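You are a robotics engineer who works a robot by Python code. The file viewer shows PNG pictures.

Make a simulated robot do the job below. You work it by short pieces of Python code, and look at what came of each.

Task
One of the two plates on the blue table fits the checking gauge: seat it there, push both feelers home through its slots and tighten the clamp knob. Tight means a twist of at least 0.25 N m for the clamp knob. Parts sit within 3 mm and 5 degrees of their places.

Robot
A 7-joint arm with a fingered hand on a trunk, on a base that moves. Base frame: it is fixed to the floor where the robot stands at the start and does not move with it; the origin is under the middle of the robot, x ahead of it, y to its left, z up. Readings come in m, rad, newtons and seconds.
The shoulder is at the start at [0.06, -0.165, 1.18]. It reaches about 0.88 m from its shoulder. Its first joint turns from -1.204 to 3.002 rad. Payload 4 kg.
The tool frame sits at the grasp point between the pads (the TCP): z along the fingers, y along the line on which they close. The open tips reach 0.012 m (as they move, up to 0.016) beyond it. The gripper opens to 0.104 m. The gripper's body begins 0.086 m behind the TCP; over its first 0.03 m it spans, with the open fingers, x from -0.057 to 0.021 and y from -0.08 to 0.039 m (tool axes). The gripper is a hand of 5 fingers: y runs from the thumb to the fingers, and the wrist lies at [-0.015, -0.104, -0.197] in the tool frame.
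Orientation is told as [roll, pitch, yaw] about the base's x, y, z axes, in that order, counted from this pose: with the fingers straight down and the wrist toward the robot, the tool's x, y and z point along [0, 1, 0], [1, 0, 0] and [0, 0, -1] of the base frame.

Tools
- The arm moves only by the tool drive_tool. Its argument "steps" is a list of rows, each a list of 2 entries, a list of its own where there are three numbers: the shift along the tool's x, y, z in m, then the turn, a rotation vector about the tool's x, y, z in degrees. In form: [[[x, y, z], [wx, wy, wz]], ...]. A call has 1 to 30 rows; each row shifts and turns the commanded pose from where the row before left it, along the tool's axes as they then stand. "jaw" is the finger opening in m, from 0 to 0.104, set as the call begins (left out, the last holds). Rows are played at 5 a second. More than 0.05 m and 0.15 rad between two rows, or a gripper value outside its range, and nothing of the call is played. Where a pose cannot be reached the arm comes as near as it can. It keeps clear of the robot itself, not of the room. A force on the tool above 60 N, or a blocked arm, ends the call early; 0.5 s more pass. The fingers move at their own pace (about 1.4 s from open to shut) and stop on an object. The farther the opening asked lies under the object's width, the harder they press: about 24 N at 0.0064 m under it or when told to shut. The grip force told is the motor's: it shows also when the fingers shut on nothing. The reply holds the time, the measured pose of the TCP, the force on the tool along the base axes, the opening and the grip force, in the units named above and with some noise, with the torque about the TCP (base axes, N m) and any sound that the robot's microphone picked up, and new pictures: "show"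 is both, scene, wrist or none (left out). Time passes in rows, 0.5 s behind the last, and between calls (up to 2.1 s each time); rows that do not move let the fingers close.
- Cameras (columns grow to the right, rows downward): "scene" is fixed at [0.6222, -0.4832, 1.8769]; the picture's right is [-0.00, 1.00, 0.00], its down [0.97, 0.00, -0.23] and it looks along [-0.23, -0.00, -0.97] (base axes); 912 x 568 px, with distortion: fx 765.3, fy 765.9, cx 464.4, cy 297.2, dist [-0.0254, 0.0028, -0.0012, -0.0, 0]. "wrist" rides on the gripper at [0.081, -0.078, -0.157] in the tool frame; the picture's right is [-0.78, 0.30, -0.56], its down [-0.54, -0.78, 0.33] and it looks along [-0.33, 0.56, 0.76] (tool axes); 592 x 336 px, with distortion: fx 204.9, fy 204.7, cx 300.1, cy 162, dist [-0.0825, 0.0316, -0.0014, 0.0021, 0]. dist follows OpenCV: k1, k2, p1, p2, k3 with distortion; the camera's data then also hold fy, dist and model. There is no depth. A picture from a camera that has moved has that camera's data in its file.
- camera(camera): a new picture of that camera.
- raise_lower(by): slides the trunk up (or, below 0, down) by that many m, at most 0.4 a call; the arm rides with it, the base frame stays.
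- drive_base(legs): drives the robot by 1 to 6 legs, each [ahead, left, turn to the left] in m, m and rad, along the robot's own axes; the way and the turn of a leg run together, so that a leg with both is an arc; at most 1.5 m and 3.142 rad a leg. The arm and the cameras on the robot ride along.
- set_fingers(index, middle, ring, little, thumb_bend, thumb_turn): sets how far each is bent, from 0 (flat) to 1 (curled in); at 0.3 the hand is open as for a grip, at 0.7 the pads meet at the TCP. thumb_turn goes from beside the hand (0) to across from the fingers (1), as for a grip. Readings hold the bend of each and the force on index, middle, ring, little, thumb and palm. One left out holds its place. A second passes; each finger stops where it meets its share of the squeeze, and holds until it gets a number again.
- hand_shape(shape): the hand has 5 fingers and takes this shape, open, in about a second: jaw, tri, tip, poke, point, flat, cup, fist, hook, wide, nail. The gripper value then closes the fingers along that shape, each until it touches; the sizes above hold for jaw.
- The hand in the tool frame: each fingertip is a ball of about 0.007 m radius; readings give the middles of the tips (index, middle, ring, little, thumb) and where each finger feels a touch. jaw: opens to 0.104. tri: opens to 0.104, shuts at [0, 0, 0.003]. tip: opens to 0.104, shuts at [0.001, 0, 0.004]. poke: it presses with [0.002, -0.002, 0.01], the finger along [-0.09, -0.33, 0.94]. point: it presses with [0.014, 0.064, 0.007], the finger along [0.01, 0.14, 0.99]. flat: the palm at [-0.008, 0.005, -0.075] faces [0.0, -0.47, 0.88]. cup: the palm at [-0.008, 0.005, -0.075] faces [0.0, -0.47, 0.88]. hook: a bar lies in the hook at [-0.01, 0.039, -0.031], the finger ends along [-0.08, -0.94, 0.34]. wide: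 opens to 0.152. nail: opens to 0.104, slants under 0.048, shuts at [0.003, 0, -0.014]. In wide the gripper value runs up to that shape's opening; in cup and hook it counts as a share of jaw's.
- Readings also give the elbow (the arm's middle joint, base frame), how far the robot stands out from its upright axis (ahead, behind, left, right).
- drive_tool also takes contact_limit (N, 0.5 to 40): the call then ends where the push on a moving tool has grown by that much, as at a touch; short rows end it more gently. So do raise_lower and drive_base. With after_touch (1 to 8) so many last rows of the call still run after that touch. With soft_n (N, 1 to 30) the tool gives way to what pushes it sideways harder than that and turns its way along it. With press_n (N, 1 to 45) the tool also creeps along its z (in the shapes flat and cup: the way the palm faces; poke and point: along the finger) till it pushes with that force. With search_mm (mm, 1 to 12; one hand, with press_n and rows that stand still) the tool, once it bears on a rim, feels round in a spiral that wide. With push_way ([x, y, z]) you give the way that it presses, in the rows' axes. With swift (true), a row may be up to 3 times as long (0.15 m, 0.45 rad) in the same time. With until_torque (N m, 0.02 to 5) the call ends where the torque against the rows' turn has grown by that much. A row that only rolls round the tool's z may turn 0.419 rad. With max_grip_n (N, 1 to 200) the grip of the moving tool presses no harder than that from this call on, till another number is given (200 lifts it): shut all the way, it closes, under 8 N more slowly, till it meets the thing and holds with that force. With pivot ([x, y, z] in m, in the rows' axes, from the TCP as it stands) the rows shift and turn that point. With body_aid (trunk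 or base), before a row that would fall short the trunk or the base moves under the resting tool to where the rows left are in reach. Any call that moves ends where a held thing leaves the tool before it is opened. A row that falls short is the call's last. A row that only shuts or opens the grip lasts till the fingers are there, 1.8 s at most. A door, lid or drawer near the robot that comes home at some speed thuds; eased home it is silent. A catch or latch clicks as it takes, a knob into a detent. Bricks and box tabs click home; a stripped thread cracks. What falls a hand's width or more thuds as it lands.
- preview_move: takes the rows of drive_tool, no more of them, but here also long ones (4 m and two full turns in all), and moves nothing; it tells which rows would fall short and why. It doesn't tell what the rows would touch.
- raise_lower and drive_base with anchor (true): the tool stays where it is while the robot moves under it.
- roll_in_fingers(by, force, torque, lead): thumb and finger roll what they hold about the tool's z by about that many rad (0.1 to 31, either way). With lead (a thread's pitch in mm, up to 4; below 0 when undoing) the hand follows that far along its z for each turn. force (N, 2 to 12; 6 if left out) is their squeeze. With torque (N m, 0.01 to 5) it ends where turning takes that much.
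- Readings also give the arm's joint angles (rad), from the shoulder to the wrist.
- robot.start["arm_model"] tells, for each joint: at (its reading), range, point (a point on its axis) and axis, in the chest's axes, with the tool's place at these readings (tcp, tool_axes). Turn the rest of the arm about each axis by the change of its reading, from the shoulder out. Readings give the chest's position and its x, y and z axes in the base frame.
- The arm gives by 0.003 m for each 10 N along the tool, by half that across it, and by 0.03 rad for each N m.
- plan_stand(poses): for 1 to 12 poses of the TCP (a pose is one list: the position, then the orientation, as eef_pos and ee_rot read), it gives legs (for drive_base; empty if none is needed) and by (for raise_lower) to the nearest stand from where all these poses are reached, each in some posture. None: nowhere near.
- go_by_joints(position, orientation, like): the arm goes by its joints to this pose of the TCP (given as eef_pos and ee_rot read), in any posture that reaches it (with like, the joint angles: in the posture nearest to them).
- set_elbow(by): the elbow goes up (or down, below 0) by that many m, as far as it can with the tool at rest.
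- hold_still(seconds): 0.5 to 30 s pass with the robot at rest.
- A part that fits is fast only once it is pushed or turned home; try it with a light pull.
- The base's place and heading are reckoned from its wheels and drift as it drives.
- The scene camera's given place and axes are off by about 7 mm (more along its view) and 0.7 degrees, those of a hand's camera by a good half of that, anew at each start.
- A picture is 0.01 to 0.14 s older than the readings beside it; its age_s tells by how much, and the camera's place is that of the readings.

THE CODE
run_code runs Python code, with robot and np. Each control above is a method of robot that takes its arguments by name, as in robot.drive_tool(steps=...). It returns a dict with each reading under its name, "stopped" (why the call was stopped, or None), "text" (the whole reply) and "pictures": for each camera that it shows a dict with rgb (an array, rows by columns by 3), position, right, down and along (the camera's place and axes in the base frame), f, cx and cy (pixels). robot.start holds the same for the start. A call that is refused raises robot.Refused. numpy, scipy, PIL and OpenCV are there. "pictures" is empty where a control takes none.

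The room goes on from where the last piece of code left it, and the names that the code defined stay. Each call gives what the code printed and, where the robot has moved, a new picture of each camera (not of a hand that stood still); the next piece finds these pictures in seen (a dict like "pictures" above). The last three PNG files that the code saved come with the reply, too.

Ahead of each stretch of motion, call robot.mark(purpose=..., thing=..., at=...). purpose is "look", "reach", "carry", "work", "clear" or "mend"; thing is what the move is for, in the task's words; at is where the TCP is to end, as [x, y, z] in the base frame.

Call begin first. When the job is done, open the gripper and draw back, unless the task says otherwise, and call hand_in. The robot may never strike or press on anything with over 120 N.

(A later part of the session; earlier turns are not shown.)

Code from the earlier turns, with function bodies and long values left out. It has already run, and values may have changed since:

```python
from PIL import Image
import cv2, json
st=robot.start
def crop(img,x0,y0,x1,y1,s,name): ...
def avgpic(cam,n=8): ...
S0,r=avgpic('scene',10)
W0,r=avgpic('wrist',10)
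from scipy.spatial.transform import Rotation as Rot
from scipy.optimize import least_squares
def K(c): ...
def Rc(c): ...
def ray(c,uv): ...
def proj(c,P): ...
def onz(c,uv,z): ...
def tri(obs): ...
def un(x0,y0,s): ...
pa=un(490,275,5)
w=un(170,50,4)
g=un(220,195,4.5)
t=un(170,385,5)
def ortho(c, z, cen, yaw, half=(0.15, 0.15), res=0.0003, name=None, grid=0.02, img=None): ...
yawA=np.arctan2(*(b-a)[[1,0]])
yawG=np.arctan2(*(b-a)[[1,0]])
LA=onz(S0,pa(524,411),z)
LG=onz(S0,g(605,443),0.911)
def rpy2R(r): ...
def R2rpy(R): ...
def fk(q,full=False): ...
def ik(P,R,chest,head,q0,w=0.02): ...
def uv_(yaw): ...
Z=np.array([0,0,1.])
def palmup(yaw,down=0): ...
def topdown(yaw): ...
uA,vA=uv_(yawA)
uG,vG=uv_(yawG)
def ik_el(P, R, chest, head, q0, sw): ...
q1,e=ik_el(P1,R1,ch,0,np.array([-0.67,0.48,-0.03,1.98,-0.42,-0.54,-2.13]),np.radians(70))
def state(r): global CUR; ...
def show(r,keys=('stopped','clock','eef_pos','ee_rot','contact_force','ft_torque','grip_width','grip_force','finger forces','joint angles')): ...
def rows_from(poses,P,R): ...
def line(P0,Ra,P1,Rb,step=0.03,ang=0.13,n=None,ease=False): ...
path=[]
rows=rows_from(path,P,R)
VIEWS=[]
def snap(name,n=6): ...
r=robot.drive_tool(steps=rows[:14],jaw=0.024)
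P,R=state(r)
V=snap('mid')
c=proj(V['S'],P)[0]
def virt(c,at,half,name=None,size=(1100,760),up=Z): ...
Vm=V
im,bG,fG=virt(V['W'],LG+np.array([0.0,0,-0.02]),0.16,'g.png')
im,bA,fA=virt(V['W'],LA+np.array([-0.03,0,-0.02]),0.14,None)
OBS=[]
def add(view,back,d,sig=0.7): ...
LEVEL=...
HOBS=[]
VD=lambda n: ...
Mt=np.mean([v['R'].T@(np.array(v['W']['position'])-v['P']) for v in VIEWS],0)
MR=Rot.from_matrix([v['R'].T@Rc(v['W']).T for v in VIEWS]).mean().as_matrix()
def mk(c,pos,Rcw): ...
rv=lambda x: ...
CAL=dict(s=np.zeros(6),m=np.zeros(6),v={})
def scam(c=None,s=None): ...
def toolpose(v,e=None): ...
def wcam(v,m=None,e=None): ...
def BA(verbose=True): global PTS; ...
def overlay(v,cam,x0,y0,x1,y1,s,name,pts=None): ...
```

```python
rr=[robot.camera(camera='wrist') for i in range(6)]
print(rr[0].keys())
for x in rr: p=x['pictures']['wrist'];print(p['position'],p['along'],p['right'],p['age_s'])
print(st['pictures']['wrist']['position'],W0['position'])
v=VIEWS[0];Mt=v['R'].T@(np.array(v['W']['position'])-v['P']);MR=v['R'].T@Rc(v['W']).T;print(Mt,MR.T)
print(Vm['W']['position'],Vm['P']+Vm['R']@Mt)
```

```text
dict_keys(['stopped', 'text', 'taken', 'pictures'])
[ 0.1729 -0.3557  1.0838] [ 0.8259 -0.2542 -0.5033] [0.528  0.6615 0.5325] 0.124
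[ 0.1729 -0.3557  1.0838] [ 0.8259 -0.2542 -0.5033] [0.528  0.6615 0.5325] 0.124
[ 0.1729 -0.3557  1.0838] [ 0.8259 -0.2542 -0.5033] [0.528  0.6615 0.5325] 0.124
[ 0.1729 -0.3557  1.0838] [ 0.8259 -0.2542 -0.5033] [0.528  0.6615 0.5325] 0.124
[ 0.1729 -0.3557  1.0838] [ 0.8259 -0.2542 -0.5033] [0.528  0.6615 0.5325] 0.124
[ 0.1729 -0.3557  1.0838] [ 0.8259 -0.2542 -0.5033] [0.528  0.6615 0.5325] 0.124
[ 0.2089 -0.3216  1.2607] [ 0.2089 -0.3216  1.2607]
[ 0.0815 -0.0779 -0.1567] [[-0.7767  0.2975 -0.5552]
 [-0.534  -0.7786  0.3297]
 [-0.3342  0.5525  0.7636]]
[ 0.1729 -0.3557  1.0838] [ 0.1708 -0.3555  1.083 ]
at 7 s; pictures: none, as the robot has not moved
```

```python
def toolfromcam(c):
    R=Rc(c).T@MR.T;return np.array(c['position'])-R@Mt,R
def snap(name,n=6):
    s,_=avgpic('scene',n);w_,_=avgpic('wrist',n);P,R=toolfromcam(w_)
    v=dict(name=name,S=s,W=w_,r=CUR,P=P,R=R);VIEWS.append(v)
    print('cam-derived minus read:',P-CUR['eef_pos'],Rot.from_matrix(R@rpy2R(CUR['ee_rot']).T).as_rotvec());return v
Vm['P'],Vm['R']=toolfromcam(Vm['W']);print(Vm['P'],Vm['r']['eef_pos'],path[13][0],Rot.from_matrix(Vm['R']@path[13][1].T).as_rotvec())
hs=un(470,150,8);hw=un(260,120,7);ft=Vm['r']['fingertips']
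HOBS[:]=[('mid','S',ft[4],hs(222,485),1.),('mid','S',ft[3],hs(510,778),1.),('mid','S',ft[0],hs(372,628),1.),('mid','S',ft[1],hs(385,695),1.5),('mid','S',ft[2],hs(418,755),1.5),
('mid','W',ft[0],hw(265,427),1.5),('mid','W',ft[1],hw(354,484),1.5)]
h0=un(460,0,4);f0=st['fingertips']
HOBS+=[('start','S',f0[3],h0(165,778),1.5),('start','S',f0[0],h0(350,812),1.5)]
BA()
overlay(Vm,'S',470,150,610,270,8,'h.png')
# finger joints (side buttons) triangulated in the tool frame
Pm,Rm=toolpose(Vm);cs=scam();cw=wcam(Vm)
def ontoolx(c,uv,x,P=Pm,R=Rm):
    o=R.T@(np.array(c['position'])-P);d=R.T@ray(c,uv);return o+d*(x-o[0])/d[0]
print('index PIP',ontoolx(cw,hw(395,215),0.019),ontoolx(cs,hs(648,583),0.002),'DIP',ontoolx(cw,hw(288,325),0.016),ontoolx(cs,hs(485,636),0.0))
print('little PIP',ontoolx(cs,hs(738,733),-0.056),'DIP',ontoolx(cs,hs(606,785),-0.052))
print('thumb IP',ontoolx(cs,hs(318,395),-0.008),ontoolx(cw,hw(218,720),0.012),'MCP',ontoolx(cs,hs(462,190),0.003))
for n in('B1_nr','b1_nl','G_nl','pin_top','stud_top','T_nl','T_bnl'):print(n,PTS[n])
```

```text
[ 0.3363 -0.4287  1.0114] [0.3341, -0.4291, 1.0112] [ 0.3355 -0.4313  1.0097] [0.0013 0.002  0.0028]
cost 26.783669667467624 130
s [-0.002   0.0011 -0.0055 -0.0034 -0.0104 -0.0119] [0.0041 0.0037 0.0064 0.0035 0.0047 0.0044]
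m [ 0.0038 -0.0026 -0.0052 -0.0088 -0.0026  0.0108] [0.0013 0.0014 0.0015 0.0034 0.0033 0.0041]
{'start': array([ 0.0003,  0.0003, -0.0001,  0.0003,  0.0001, -0.0002]), 'mid': array([-0.0003, -0.0003,  0.0001,  0.0003, -0.0005,  0.0007])}
[('b2_nl', 'mid', array([-0.2, -1.1])), ('G_fr', 'mid', array([1.3, 0. ])), ('handS', 'mid', array([ 1.2, -0.2])), ('handS', 'mid', array([0.4, 0.3])), ('handS', 'mid', array([0.3, 0.4])), ('handS', 'mid', array([0.2, 1.1])), ('handS', 'mid', array([ 0.1, -0.7])), ('handW', 'mid', array([-0.2,  0.7])), ('handW', 'mid', array([0.3, 0.7])), ('handS', 'start', array([-0.3, -0.7])), ('handS', 'start', array([-1.8, -1.1]))]
A 0.9099; Af 0.9003; B 0.9087; B3 0.8979; G 0.8655; T 0.8753; Tb 0.8506; A_long [ 0.4847 -0.3198  0.9099] [0.0015 0.0011 0.0014]
G_long [ 0.3995 -0.6263  0.9087] [0.0014 0.0018 0.0016]
index PIP [ 0.019   0.0303 -0.0381] [ 0.002   0.0353 -0.0341] DIP [ 0.016   0.0252 -0.0129] [ 0.      0.0262 -0.0105]
little PIP [-0.056   0.0262 -0.0453] DIP [-0.052   0.0245 -0.0248]
thumb IP [-0.008  -0.0288 -0.0183] [ 0.012  -0.0314 -0.0219] MCP [ 0.003  -0.037  -0.0507]
B1_nr [ 0.3159 -0.7015  0.9087]
b1_nl [ 0.3286 -0.6626  0.8656]
G_nl [ 0.3554 -0.4972  0.8655]
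pin_top [ 0.3939 -0.5609  0.9136]
stud_top [ 0.4676 -0.6503  0.9289]
T_nl [ 0.6039 -0.6149  0.8753]
T_bnl [ 0.6063 -0.5973  0.8506]
at 7 s; pictures: h.png
```

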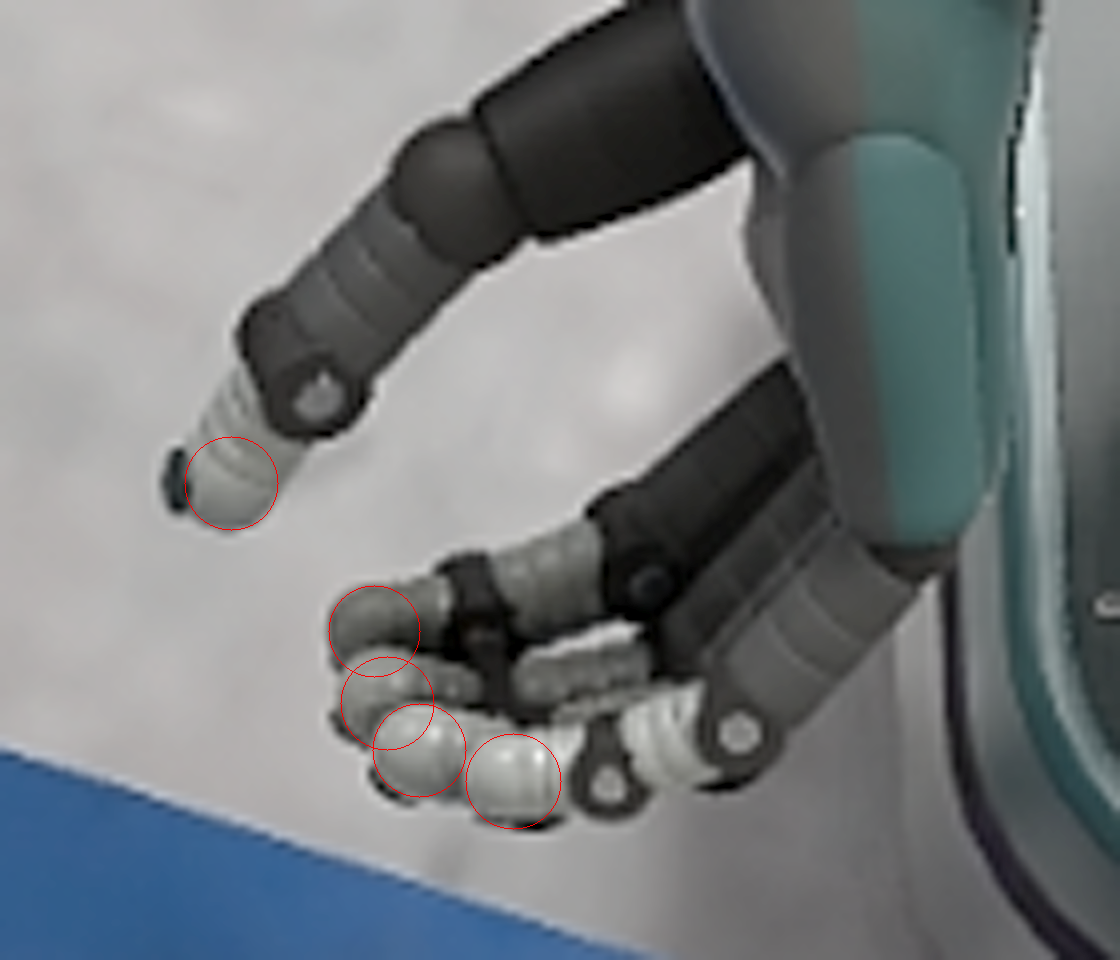

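```python
def frames():
    global LA,LG,yawA,yawG,uA,vA,uG,vG
    p=PTS;ang=lambda d:np.arctan2(d[1],d[0])
    def ya(us,vs):
        d=sum(p[b]-p[a] for a,b in us);e=sum(p[b]-p[a] for a,b in vs);return ang(np.array([d[0]+e[1],d[1]-e[0]]))
    yawA=ya([('A_tr','A_br'),('A_tl','A_l'),('A_f1','A_f5'),('A_long','A_hole')],[('A_tl','A_tr'),('A_bl','A_br')])
    yawG=ya([('G_nr','G_fr'),('G_nl','G_fl'),('B2_nr','B2_fr'),('B2_nl','B2_fl'),('B3_nr','B3_fr')],[('G_nr','G_nl'),('G_fr','G_fl')])
    LA=p['A_long'];LG=p['G_long'];uA,vA=uv_(yawA);uG,vG=uv_(yawG)
frames();print(np.degrees([yawA,yawG]))
locA=lambda P:np.round(np.array([(P-LA)@uA,(P-LA)@vA,P[2]-LA[2]])*1000,1)
locG=lambda P:np.round(np.array([(P-LG)@uG,(P-LG)@vG,P[2]-LG[2]])*1000,1)
for n,p in PTS.items(): print(n,locA(p) if n[0]=='A' else locG(p))
cw=wcam(Vm)
for nm,px in dict(base_r=(841,585),base_l=(301,415),railR_r=(716,513),railR_l=(678,503),railL_r=(412,421),railL_l=(378,412),bolt=(542,516)).items(): print(nm,locA(onz(cw,bA(*px),0.853)))
```

```text
[-15.2225 -19.1334]
A_bl [103.1 -30.4   0.1]
A_br [102.5  80.3  -9.6]
A_bt [-62.6  31.6   0.1]
A_f1 [-45.9  59.9  -9.6]
A_f2 [-26.7  60.2  -9.6]
A_f3 [31.2 60.2 -9.6]
A_f4 [49.9 60.1 -9.6]
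A_f5 [85.7 59.9 -9.6]
A_hole [71.6 -0.1  0. ]
A_l [  22.4 -109.3    0.1]
A_long [0. 0. 0.]
A_s1 [-45.8 -77.8   0.1]
A_s2 [-19.6 -77.6   0. ]
A_s3 [  1. -78.   0.]
A_tl [ -62.9 -109.2    0. ]
A_tr [-62.5  80.2  -9.6]
B1_fl [ 14.1 -56.9  -0. ]
B1_fr [ 14.5 -99.3  -0. ]
B1_nl [-54.5 -57.8  -0. ]
B1_nr [-54.4 -98.5   0. ]
B2_fl [89.1 18.7 -0. ]
B2_fr [ 89.1 -17.6  -0. ]
B2_nl [-35.7  18.   -0. ]
B2_nr [-35.1 -17.4  -0. ]
B3_fl [ 88.5  75.7 -10.8]
B3_fr [ 88.8  44.3 -10.8]
B3_nl [-41.1  75.7 -10.8]
B3_nr [-41.1  44.8 -10.8]
G_fl [118.9 108.  -43.2]
G_fr [ 118.4 -129.4  -43.2]
G_long [0. 0. 0.]
G_nl [-84.  107.5 -43.2]
G_nr [ -83.7 -129.   -43.1]
G_slot [-20.2 -77.7   0. ]
T_bnl [185.9  95.1 -58. ]
T_bnr [ 185.1 -148.8  -58. ]
T_nl [189.3  77.7 -33.3]
T_nr [ 189.1 -132.   -33.3]
b1_fl [ 14.3 -57.7 -43.1]
b1_nl [-55.1 -57.6 -43.1]
b2_nl [-35.9  18.  -43.1]
pin_top [-26.7  60.    5. ]
stud_top [72.2 -0.4 20.2]
base_r [-42.  -85.5 -56.9]
base_l [-31.   82.7 -56.9]
railR_r [-26.9 -47.5 -56.9]
railR_l [-26.9 -36.6 -56.9]
railL_r [-20.8  49.9 -56.9]
railL_l [-20.7  61.7 -56.9]
bolt [-46.4  -4.  -56.9]
at 7 s; pictures: none, as the robot has not moved
```

```python
def atA(u,v,z): return LA+(u*uA+v*vA+z*Z)/1000
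def atG(u,v,z): return LG+(u*uG+v*vG+z*Z)/1000
def jpath(P1,R1,q1,N,P=None,R=None,lift=0):
    qn=np.array(CUR['joint angles']);ch=np.array(CUR['chest position']);C=np.array(CUR['chest axes']).T
    if P is None: P,R=np.array(CUR['eef_pos']),rpy2R(CUR['ee_rot'])
    F=lambda q:(lambda p,r:(C@p+ch,C@r))(*fk(q))
    pa_,ra=F(qn);pb_,rb=F(q1);out=[]
    for k in range(1,N+1):
        s=k/N;p,rr=F(qn+(q1-qn)*s)
        e=(1-s)*Rot.from_matrix(R@ra.T).as_rotvec()+s*Rot.from_matrix(R1@rb.T).as_rotvec()
        out.append((p+(1-s)*(P-pa_)+s*(P1-pb_)+Z*lift*np.sin(np.pi*s),rv(e)@rr))
    return out
HANDPTS=np.array([[0.006,0.019,0.004],[-0.012,0.019,0.004],[-0.027,0.019,0],[-0.043,0.022,-0.012],[0,-0.02,0.003],[0.011,0.033,-0.036],[-0.01,0.04,-0.036],[-0.05,0.027,-0.045],[-0.01,0.031,-0.085],[0.015,0.027,-0.085]])
Ppre=atA(-92,-39,-1.5);Rg=palmup(yawA)
q1,e=ik_el(Ppre,Rg,np.array(CUR['chest position']),0,q1,np.radians(70));print(q1,e)
path=jpath(Ppre,Rg,q1,14,lift=0.012)
for p,rr in path:
    h=np.array([locA(p+rr@x) for x in HANDPTS]);print(locA(p),'max u',h[:,0].max(),'min z',h[:,2].min())
P,R=state(CUR);rows=rows_from(path,P,R);print(robot.preview_move(steps=rows)['text'])
```

```text
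[-0.6329  0.6752 -0.1266  2.0445 -0.435  -0.6806 -1.926 ] 2.6245986961129838e-12
[-111.9 -146.    97. ] max u -82.7 min z 78.7
[-107.6 -145.8   92.5] max u -80.6 min z 73.7
[-103.7 -144.4   87.7] max u -79.2 min z 67.8
[-100.1 -141.7   82.4] max u -78.3 min z 60.2
[ -97.  -137.7   76.7] max u -77.9 min z 52.2
[ -94.2 -132.4   70.3] max u -77.4 min z 43.8
[ -91.9 -125.6   63.3] max u -76.9 min z 35.0
[ -90.  -117.5   55.6] max u -77.1 min z 25.8
[ -88.7 -107.9   47.3] max u -77.8 min z 16.1
[-87.9 -96.9  38.4] max u -79.2 min z 4.8
[-87.8 -84.4  28.9] max u -81.0 min z -6.7
[-88.4 -70.6  19. ] max u -82.6 min z -18.3
[-89.7 -55.5   8.8] max u -84.9 min z -30.0
[-92.  -39.   -1.5] max u -88.0 min z -41.5
every row is in reach
fingertips at the last pose, as now bent (base frame): [[0.389, -0.341, 0.888], [0.393, -0.325, 0.888], [0.394, -0.308, 0.887], [0.386, -0.289, 0.885], [0.389, -0.335, 0.927]]
at 7 s; pictures: scene, wrist
```

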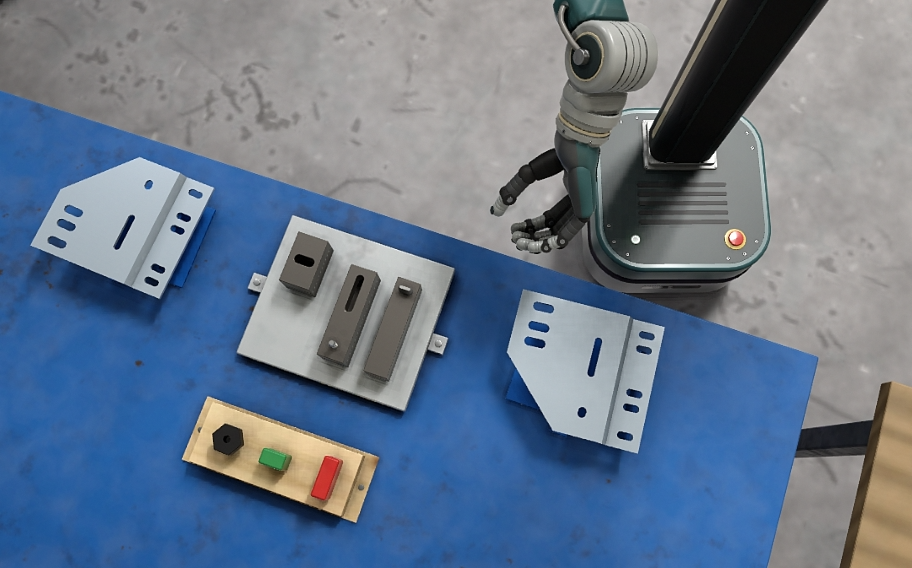

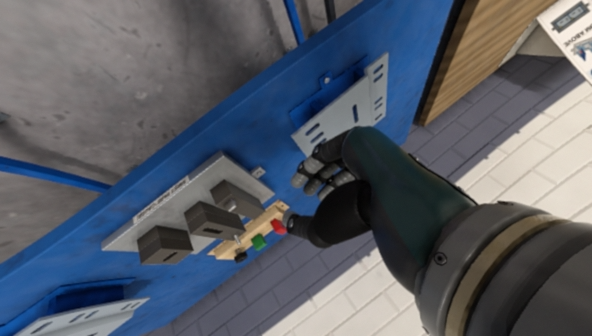

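```python
r=robot.drive_tool(steps=rows);P,R=state(r);print(r['text']);print(P-Ppre,Rot.from_matrix(R@Rg.T).as_rotvec())
V=snap('preA');print(V['P']-Ppre)
im,bA2,fA2=virt(wcam(V),atA(-20,-20,0),0.13,None)
o=im.copy()
for n,p in PTS.items():
    if n[0]=='A': cv2.circle(o,tuple(int(x) for x in fA2(p)[0]),2,(255,0,0),-1)
Image.fromarray(o).save('a.png')
overlay(V,'S',520,170,680,330,6,'h.png');overlay(V,'W',260,120,390,260,7,'w.png')
```

```text
clock: 10.2
eef_pos: [0.3869, -0.3327, 0.9072]
ee_rot: [-0.153, 1.565, 2.721]
contact_force: [0.1, -1.0, 0.0]
ft_torque: [-0.02, 0.03, 0.04]
grip_width: 0.0236
grip_force: 0.1
shape: jaw
bend: [0.61, 0.61, 0.61, 0.61, 0.61, 1.0]
finger forces: [0.0, 0.0, 0.0, 0.0, 0.1, 0.0]
fingertips: [[0.0062, 0.0188, 0.0037], [-0.0116, 0.0192, 0.0041], [-0.0266, 0.0192, 0.0003], [-0.0428, 0.0216, -0.0122], [0.0005, -0.0197, 0.0028]]
joint angles: [-0.541, 0.909, -0.358, 2.049, -0.532, -0.815, -1.604]
elbow: [-0.0338, -0.4326, 1.155]
joints allow a turn about the tool's z of: [4.887, -2.269]
trunk travel left (down, up): [-0.845, 0.065]
robot x, y, heading: [-0.0019, 0.0013, -0.0]
stands out: [0.405, 0.24, 0.24, 0.514]
chest position: [0.0014, -0.0035, 1.3495]
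chest axes: [[1.0, 0.0, -0.0002], [0.0, 1.0, 0.0032], [0.0002, -0.0032, 1.0]]
[ 0.0012  0.0005 -0.0012] [ 0.0024  0.0053 -0.0019]
cam-derived minus read: [0.0002 0.0005 0.0004] [0.0009 0.0037 0.0027]
[ 0.0014  0.001  -0.0008]
at 10 s; pictures: scene, wrist, a.png, h.png, w.png
```

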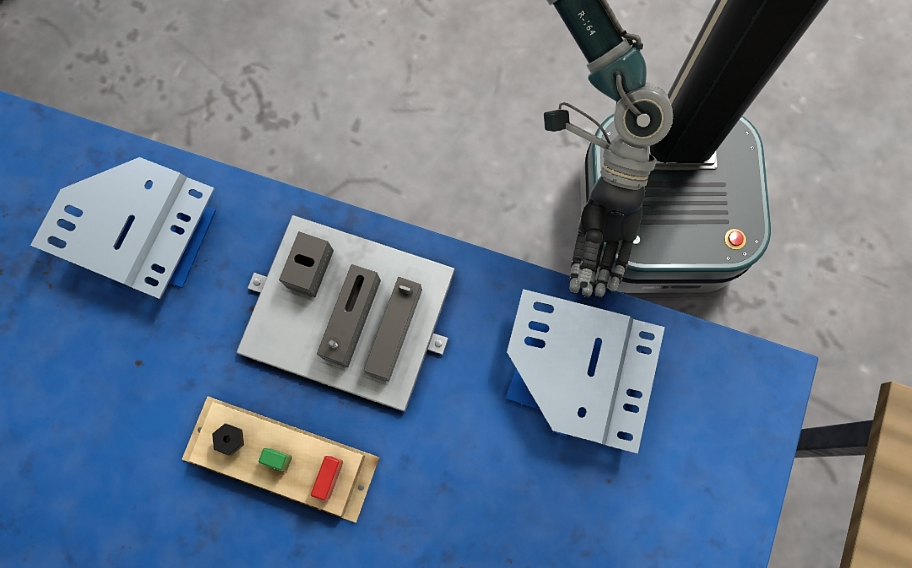

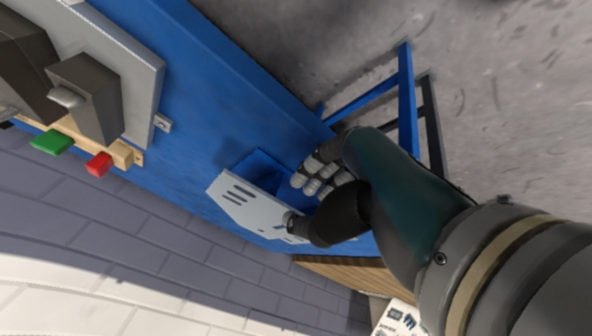

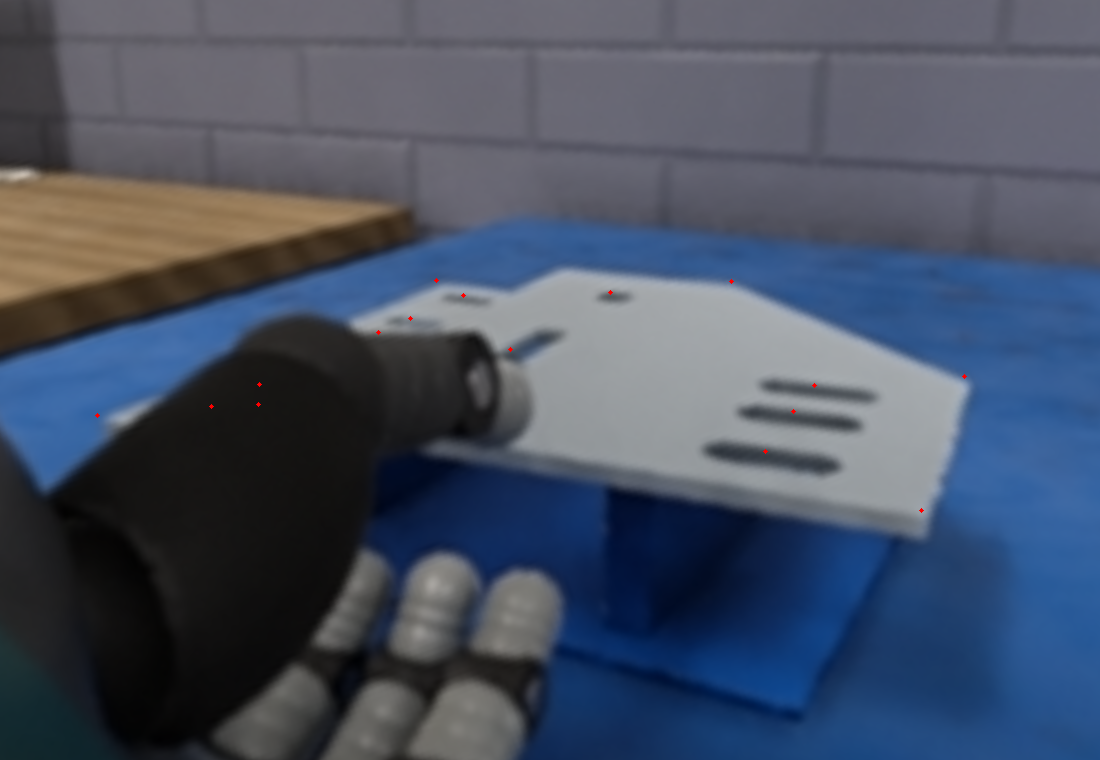

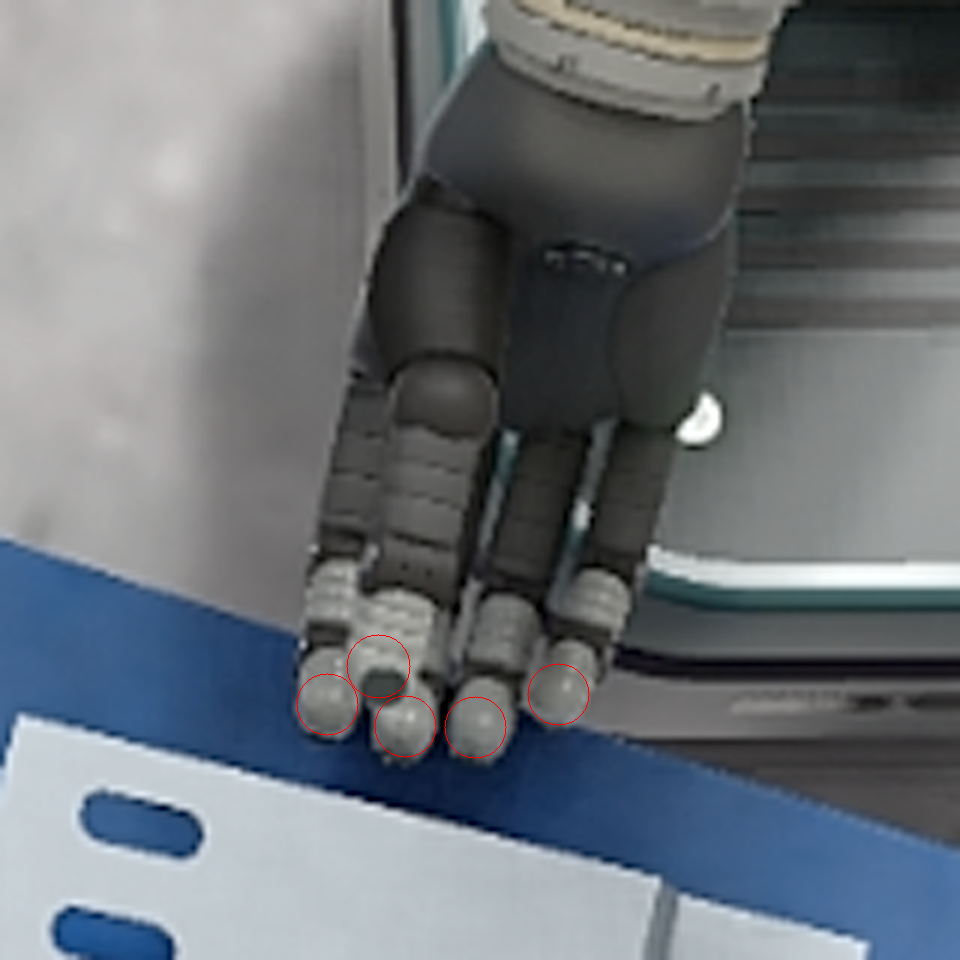

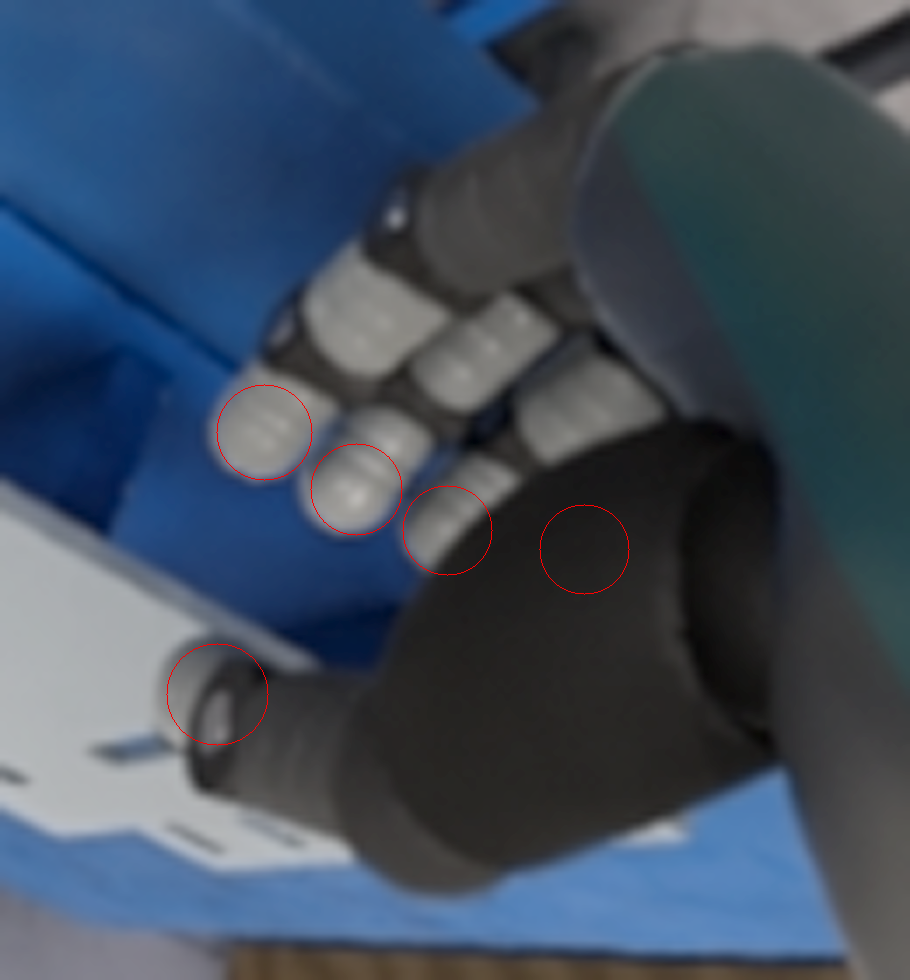

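```python
Vp=V
add('preA',bA2,dict(A_tl=(930,518),A_l=(972,383),A_bl=(734,284),A_hole=(615,297),A_s1=(772,458),A_s2=(800,418),A_s3=(819,391),A_f5=(467,299),A_br=(438,282),A_tr=(101,419)),0.5)
h2=un(520,170,6);ft=Vp['r']['fingertips']
HOBS+=[('preA','S',ft[0],h2(328,709),.7),('preA','S',ft[1],h2(404,727),.7),('preA','S',ft[2],h2(479,729),.7),('preA','S',ft[3],h2(559,693),.7),('preA','S',ft[4],h2(381,668),1.),
 ('preA','W',ft[0],hw(259,430),.7),('preA','W',ft[1],hw(349,489),.7),('preA','W',ft[4],hw(211,688),1.)]
im,bG2,fG2=virt(wcam(Vp),atG(40,50,-10),0.12,None);o=im.copy()
for n,p in PTS.items():
    if n[0]!='A': cv2.circle(o,tuple(int(x) for x in fG2(p)[0]),2,(255,0,0),-1)
Image.fromarray(o).save('g.png')
im,bT2,fT2=virt(wcam(Vp),atG(230,0,-20),0.12,'t.png')
```

```text
at 10 s; pictures: g.png, t.png
```

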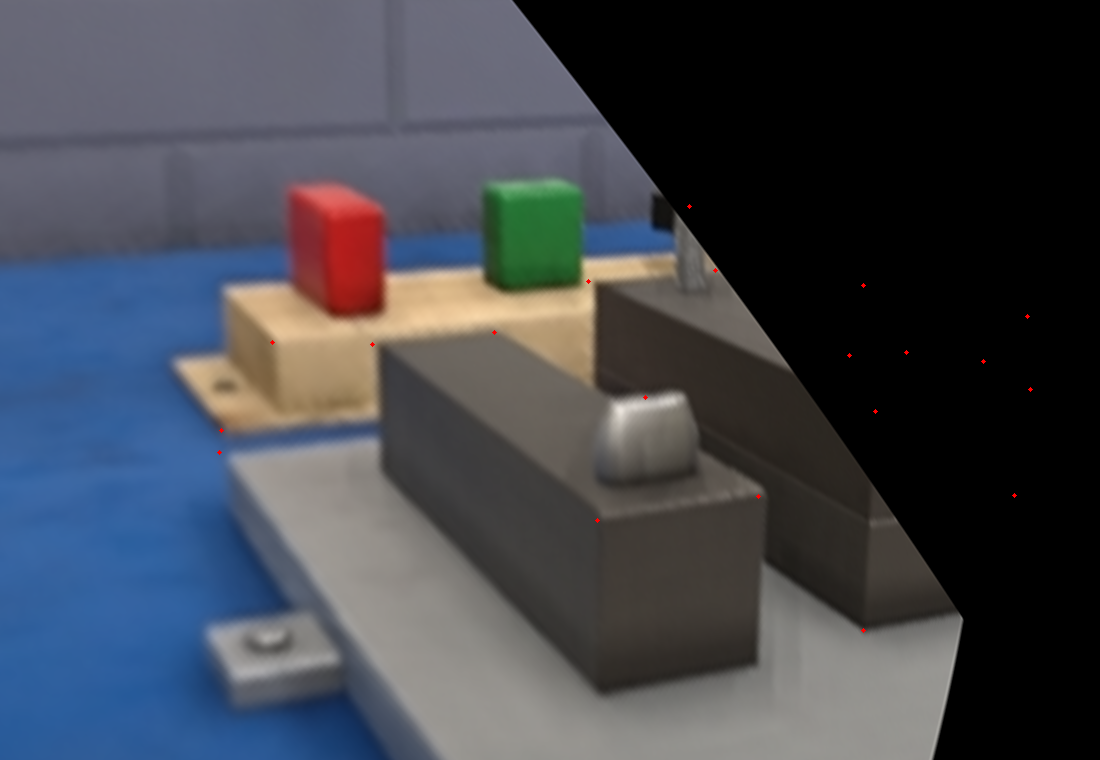

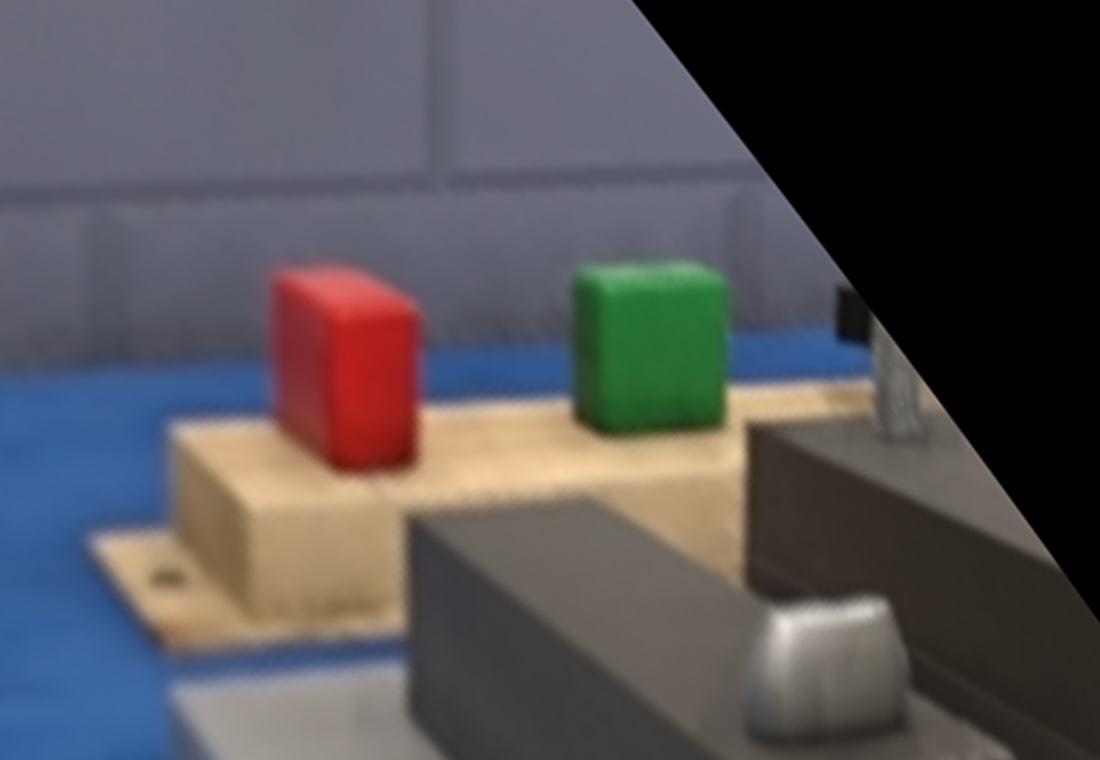

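```python
add('preA',bG2,dict(B3_nr=(766,491),B3_nl=(600,520),B3_fl=(379,346),B3_fr=(500,331),B2_fl=(596,284),b2_nl=(866,627),G_fl=(228,458),pin_top=(648,398),T_nl=(277,337),T_bnl=(226,432)),0.8)
BA();frames();print(np.degrees([yawA,yawG]))
for n in('A_tl','A_tr','A_hole','A_f2','A_s2'):print(n,locA(PTS[n]))
for n in('B1_nl','B2_nr','B2_nl','B3_nl','G_nl','pin_top','stud_top','G_slot','T_nl','T_bnl'):print(n,locG(PTS[n]))
cw=wcam(Vp);tl=PTS['A_tl']
def onvert(c,uv,P):
    o=np.array(c['position']);d=ray(c,uv);s=np.linalg.norm((P-o)[:2])/np.linalg.norm(d[:2]);return o+d*s
print('thickness',onvert(cw,bA2(928,518),tl)[2]-onvert(cw,bA2(926,539),tl)[2])
print('tool',locA(toolpose(Vp)[0]),locA(np.array(CUR['eef_pos'])))
```

```text
cost 33.79885022039346 186
s [-0.0017  0.0013 -0.0049 -0.0041 -0.01   -0.012 ] [0.0034 0.0033 0.0039 0.0031 0.0035 0.0031]
m [ 0.0032 -0.0026 -0.0057 -0.0069 -0.0032  0.009 ] [0.0007 0.0007 0.0009 0.002  0.0027 0.0028]
{'start': array([ 0.0003,  0.0003,  0.    ,  0.0005, -0.0002, -0.0003]), 'mid': array([-0.0006, -0.0005, -0.0002,  0.    , -0.0004,  0.0007]), 'preA': array([ 0.0002,  0.0001,  0.0002,  0.0001, -0.0002,  0.0002])}
[('b2_nl', 'mid', array([ 0. , -1.1])), ('G_fr', 'mid', array([ 1.2, -0.1])), ('handS', 'mid', array([ 1.2, -0.2])), ('handS', 'mid', array([0.4, 0.3])), ('handS', 'mid', array([0.3, 0.4])), ('handS', 'mid', array([0.2, 1.1])), ('handS', 'mid', array([ 0.2, -0.7])), ('handW', 'mid', array([-0.7,  0.3])), ('handW', 'mid', array([-0.2,  0.4])), ('handS', 'start', array([-0.1, -0.5])), ('handS', 'start', array([-1.5, -0.9])), ('handS', 'preA', array([ 0.2, -0.5])), ('handS', 'preA', array([0.5, 0.1])), ('handS', 'preA', array([-0.2, -0.1])), ('handS', 'preA', array([0.1, 0.4])), ('handS', 'preA', array([-0.1, -0. ])), ('handW',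 'preA', array([ 0.1, -0.1])), ('handW', 'preA', array([ 0.5, -0.3])), ('handW', 'preA', array([0.1, 0.4]))]
A 0.9095; Af 0.8999; B 0.9095; B3 0.8989; G 0.8664; T 0.8776; Tb 0.8514; A_long [ 0.4846 -0.32    0.9094] [0.0009 0.0007 0.0007]
G_long [ 0.3994 -0.6267  0.9095] [0.0011 0.0013 0.001 ]
[-15.2136 -19.1281]
A_tl [ -62.9 -109.5    0. ]
A_tr [-62.6  80.3  -9.6]
A_hole [71.7 -0.2 -0. ]
A_f2 [-26.8  60.2  -9.6]
A_s2 [-19.7 -77.8   0. ]
B1_nl [-54.5 -57.8  -0. ]
B2_nr [-35.1 -17.4  -0. ]
B2_nl [-35.7  18.   -0. ]
B3_nl [-41.1  76.1 -10.6]
G_nl [-84.1 107.5 -43.2]
pin_top [-26.6  60.3   4.6]
stud_top [72.2 -0.3 20.2]
G_slot [-20.3 -77.7   0.1]
T_nl [189.2  77.7 -31.9]
T_bnl [185.9  95.  -58.1]
thickness 0.003957936736677992
tool [-90.6 -37.2  -1.6] [-90.9 -37.9  -2.2]
at 10 s; pictures: none, as the robot has not moved
```

```python
def go(P1,R1,step=0.03,n=None,ease=False,tail=0,**kw):
    P,R=np.array(CUR['eef_pos']),rpy2R(CUR['ee_rot'])
    if CMD is not None: P,R=CMD
    return play(line(P,R,np.array(P1),R1,step=step,n=n,ease=ease),tail=tail,**kw)
def play(path,tail=0,**kw):
    global CMD
    P,R=CMD if CMD is not None else (np.array(CUR['eef_pos']),rpy2R(CUR['ee_rot']))
    rows=rows_from(path,P,R)+[[[0,0,0],[0,0,0]]]*tail
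    r=robot.drive_tool(steps=rows,**kw);Pn,Rn=state(r)
    CMD=path[-1] if not r['stopped'] and 'press_n' not in kw and 'soft_n' not in kw else None
    print('err',np.round((Pn-path[-1][0])*1000,1),Rot.from_matrix(Rn@path[-1][1].T).as_rotvec());return r
def still(n=3,**kw):
    r=robot.drive_tool(steps=[[[0,0,0],[0,0,0]]]*n,**kw);state(r);return r
CMD=None
Pg=atA(-47,-39,-2);Rg=palmup(yawA)
robot.mark(purpose='reach',thing='the plate that fits the gauge',at=Pg.tolist())
r=go(Pg,Rg,n=6,ease=True,contact_limit=6);show(r)
if not r['stopped']:
    r=still(4,jaw=0.0);print(r['text'])
V=snap('gripA')
im,b_,f_=virt(wcam(V),atA(-20,-20,0),0.13,None);o=im.copy()
for n,p in PTS.items():
    if n[0]=='A': cv2.circle(o,tuple(int(x) for x in f_(p)[0]),2,(255,0,0),-1)
Image.fromarray(o).save('a.png')
overlay(V,'S',490,240,690,470,4,'h.png',pts=[p for n,p in PTS.items() if n[0]=='A'])
```

```text
err [ 0.1 -2.5  0.3] [-0.0046 -0.0035 -0.0009]
stopped None
clock 12.4
eef_pos [0.4291, -0.3478, 0.9077]
ee_rot [2.492, 1.565, -0.916]
contact_force [-0.6, -0.1, -0.3]
ft_torque [0.02, 0.03, -0.03]
grip_width 0.0236
grip_force 0.1
finger forces [0.1, 0.0, 0.1, 0.1, 0.0, 0.0]
joint angles [-0.398, 0.916, -0.393, 1.967, -0.436, -0.789, -1.663]
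clock: 15.3
eef_pos: [0.4299, -0.3478, 0.9079]
ee_rot: [1.949, 1.561, -1.458]
contact_force: [0.5, 0.0, 0.8]
mean force: [-0.23, 0.34, -0.21]
ft_torque: [-0.19, 0.07, 0.05]
grip_width: 0.0001
grip_force: 23.5
shape: jaw
bend: [0.7, 0.7, 0.7, 0.71, 0.69, 1.0]
finger forces: [13.9, 6.8, 3.2, 3.0, 22.6, 0.0]
fingertips: [[0.0077, 0.0053, 0.0034], [-0.0118, 0.0053, 0.0032], [-0.0286, 0.006, 0.0004], [-0.0425, 0.0045, -0.0121], [0.0008, -0.0079, 0.0024]]
touch: [[0.0084, 0.0009, 0.0042], [-0.0118, 0.0009, 0.0038], [-0.0263, 0.0009, 0.0002], [-0.0414, -0.0008, -0.0118], [0.0009, -0.0025, 0.0017]]
joint angles: [-0.403, 0.911, -0.38, 1.967, -0.429, -0.789, -1.681]
elbow: [-0.0058, -0.4319, 1.1446]
joints allow a turn about the tool's z of: [6.109, -2.269]
trunk travel left (down, up): [-0.845, 0.065]
robot x, y, heading: [-0.0019, 0.0013, -0.0]
stands out: [0.448, 0.24, 0.24, 0.514]
chest position: [0.0002, -0.0048, 1.3496]
chest axes: [[1.0, 0.0001, -0.0009], [-0.0001, 1.0, 0.0034], [0.0009, -0.0034, 1.0]]
cam-derived minus read: [-0.0004  0.0008 -0.0013] [0.     0.0056 0.0004]
at 15 s; pictures: scene, wrist, a.png, h.png
```

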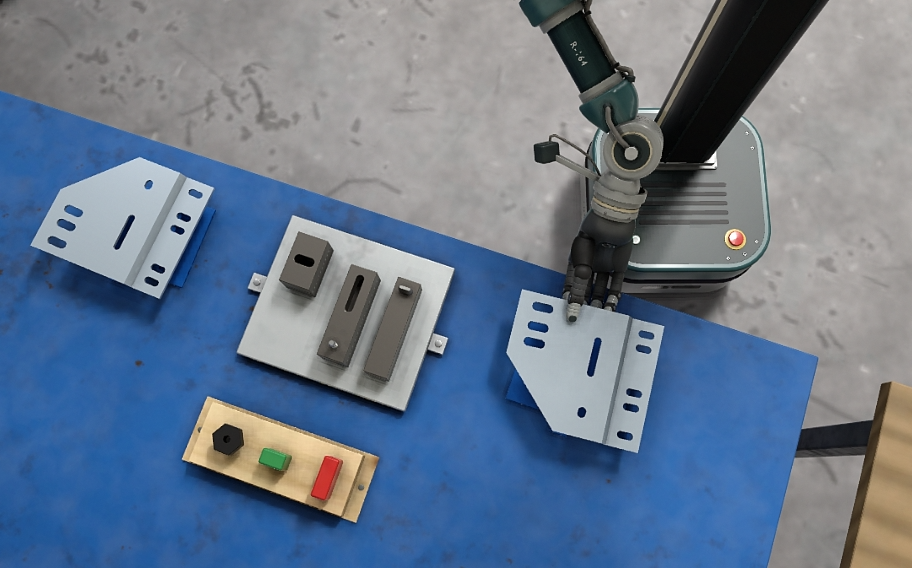

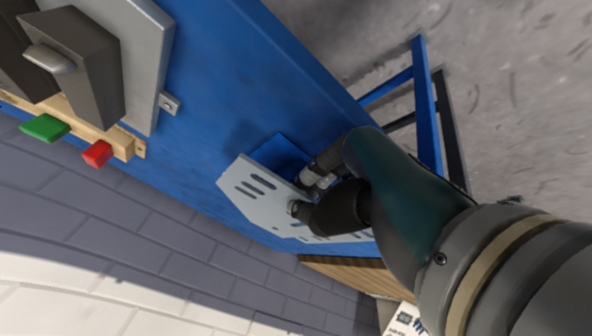

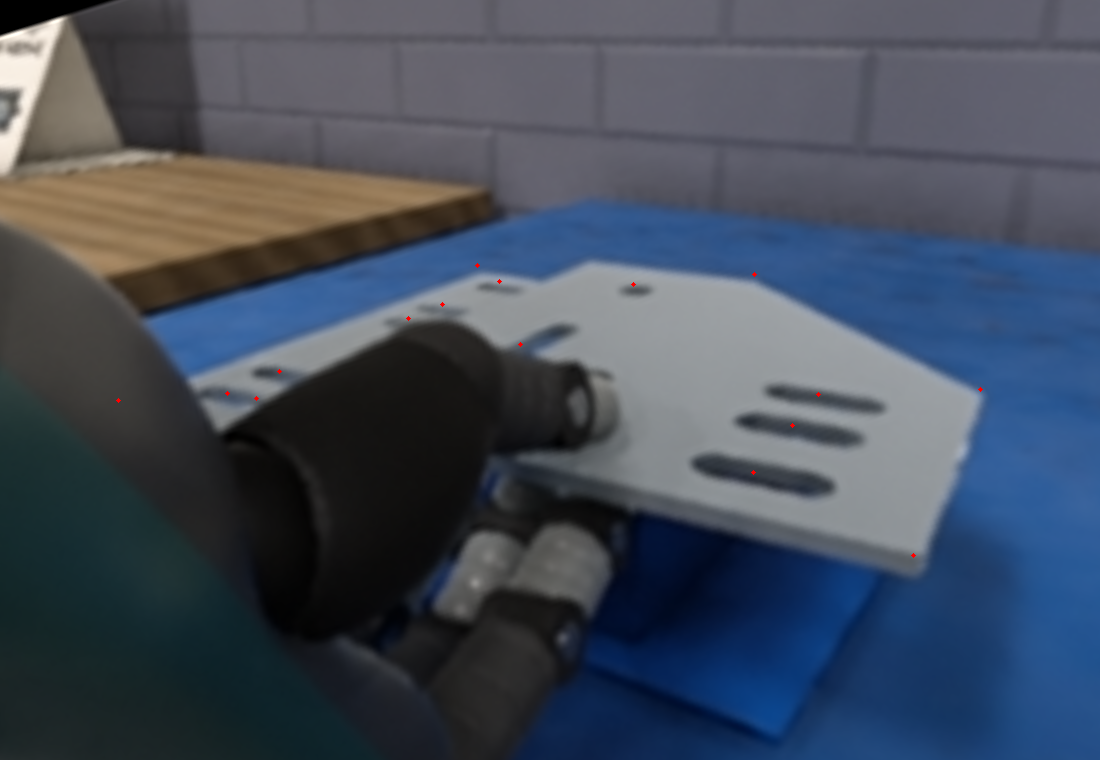

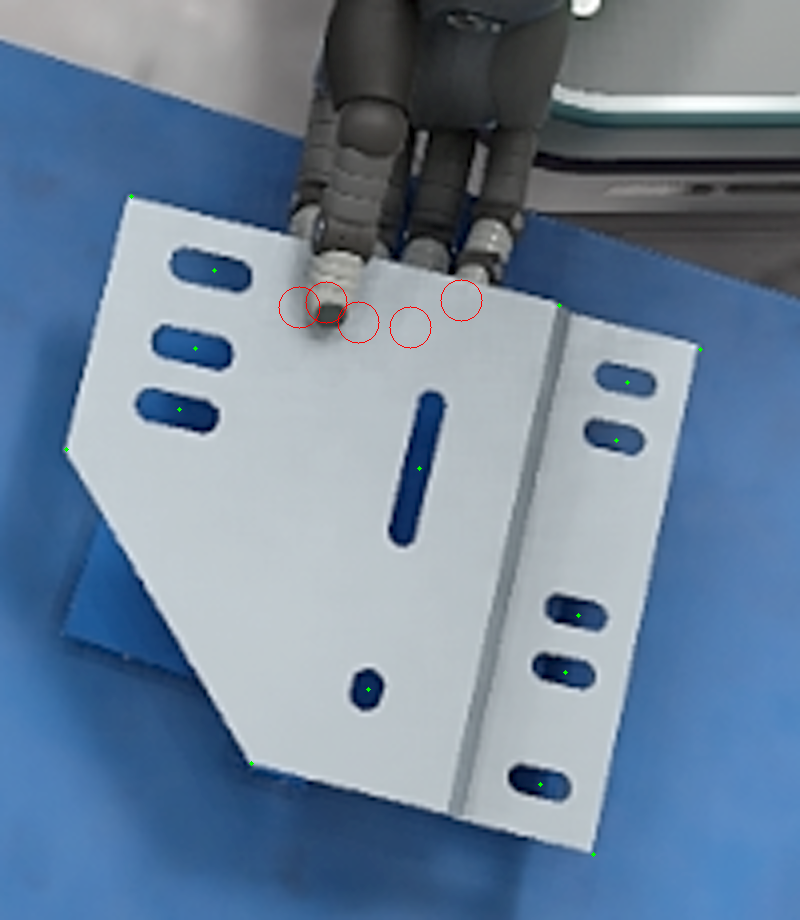

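```python
robot.mark(purpose='carry',thing='the plate that fits the gauge',at=atG(-47,-41,2).tolist())
r=go(CMD[0]+0.03*Z,CMD[1],n=8,ease=True,tail=3);print(r['text'])
V=snap('liftA')
im,b_,f_=virt(wcam(V),atA(-20,-20,25),0.13,None);o=im.copy()
for n,p in PTS.items():
    if n[0]=='A': cv2.circle(o,tuple(int(x) for x in f_(p+0.03*Z)[0]),2,(255,0,0),-1)
Image.fromarray(o).save('a.png')
overlay(V,'S',490,240,690,470,4,'h.png',pts=[p+0.03*Z for n,p in PTS.items() if n[0]=='A'])
```

```text
err [ 0.  -2.1 -0.1] [-0.0058  0.0035 -0.0009]
clock: 17.5
eef_pos: [0.429, -0.3474, 0.9373]
ee_rot: [1.297, 1.564, -2.111]
contact_force: [1.6, 0.3, -5.4]
mean force: [0.87, 0.21, -6.19]
ft_torque: [-0.02, 0.2, -0.04]
grip_width: 0.0001
grip_force: 24.5
shape: jaw
bend: [0.7, 0.7, 0.71, 0.72, 0.69, 1.0]
finger forces: [17.4, 8.5, 2.5, 0.0, 22.7, 0.0]
fingertips: [[0.0066, 0.0065, 0.0044], [-0.0105, 0.0069, 0.0049], [-0.026, 0.0047, 0.0001], [-0.0418, 0.0018, -0.0129], [-0.0003, -0.0079, 0.0035]]
touch: [[0.0057, 0.0019, 0.0052], [-0.0114, 0.0013, 0.0059], [-0.027, -0.0002, 0.0007], -, [0.0006, -0.0041, 0.0009]]
joint angles: [-0.426, 0.983, -0.354, 2.065, -0.356, -0.85, -1.689]
elbow: [-0.0036, -0.4436, 1.1643]
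joints allow a turn about the tool's z of: [5.934, -2.269]
trunk travel left (down, up): [-0.845, 0.065]
robot x, y, heading: [-0.0019, 0.0013, -0.0]
stands out: [0.448, 0.24, 0.24, 0.53]
chest position: [0.0016, -0.0051, 1.3496]
chest axes: [[1.0, 0.0, -0.0014], [0.0, 1.0, 0.0038], [0.0014, -0.0038, 1.0]]
cam-derived minus read: [-0.0003  0.0001  0.0002] [ 0.0013  0.0031 -0.0015]
at 18 s; pictures: scene, wrist, a.png, h.png
```

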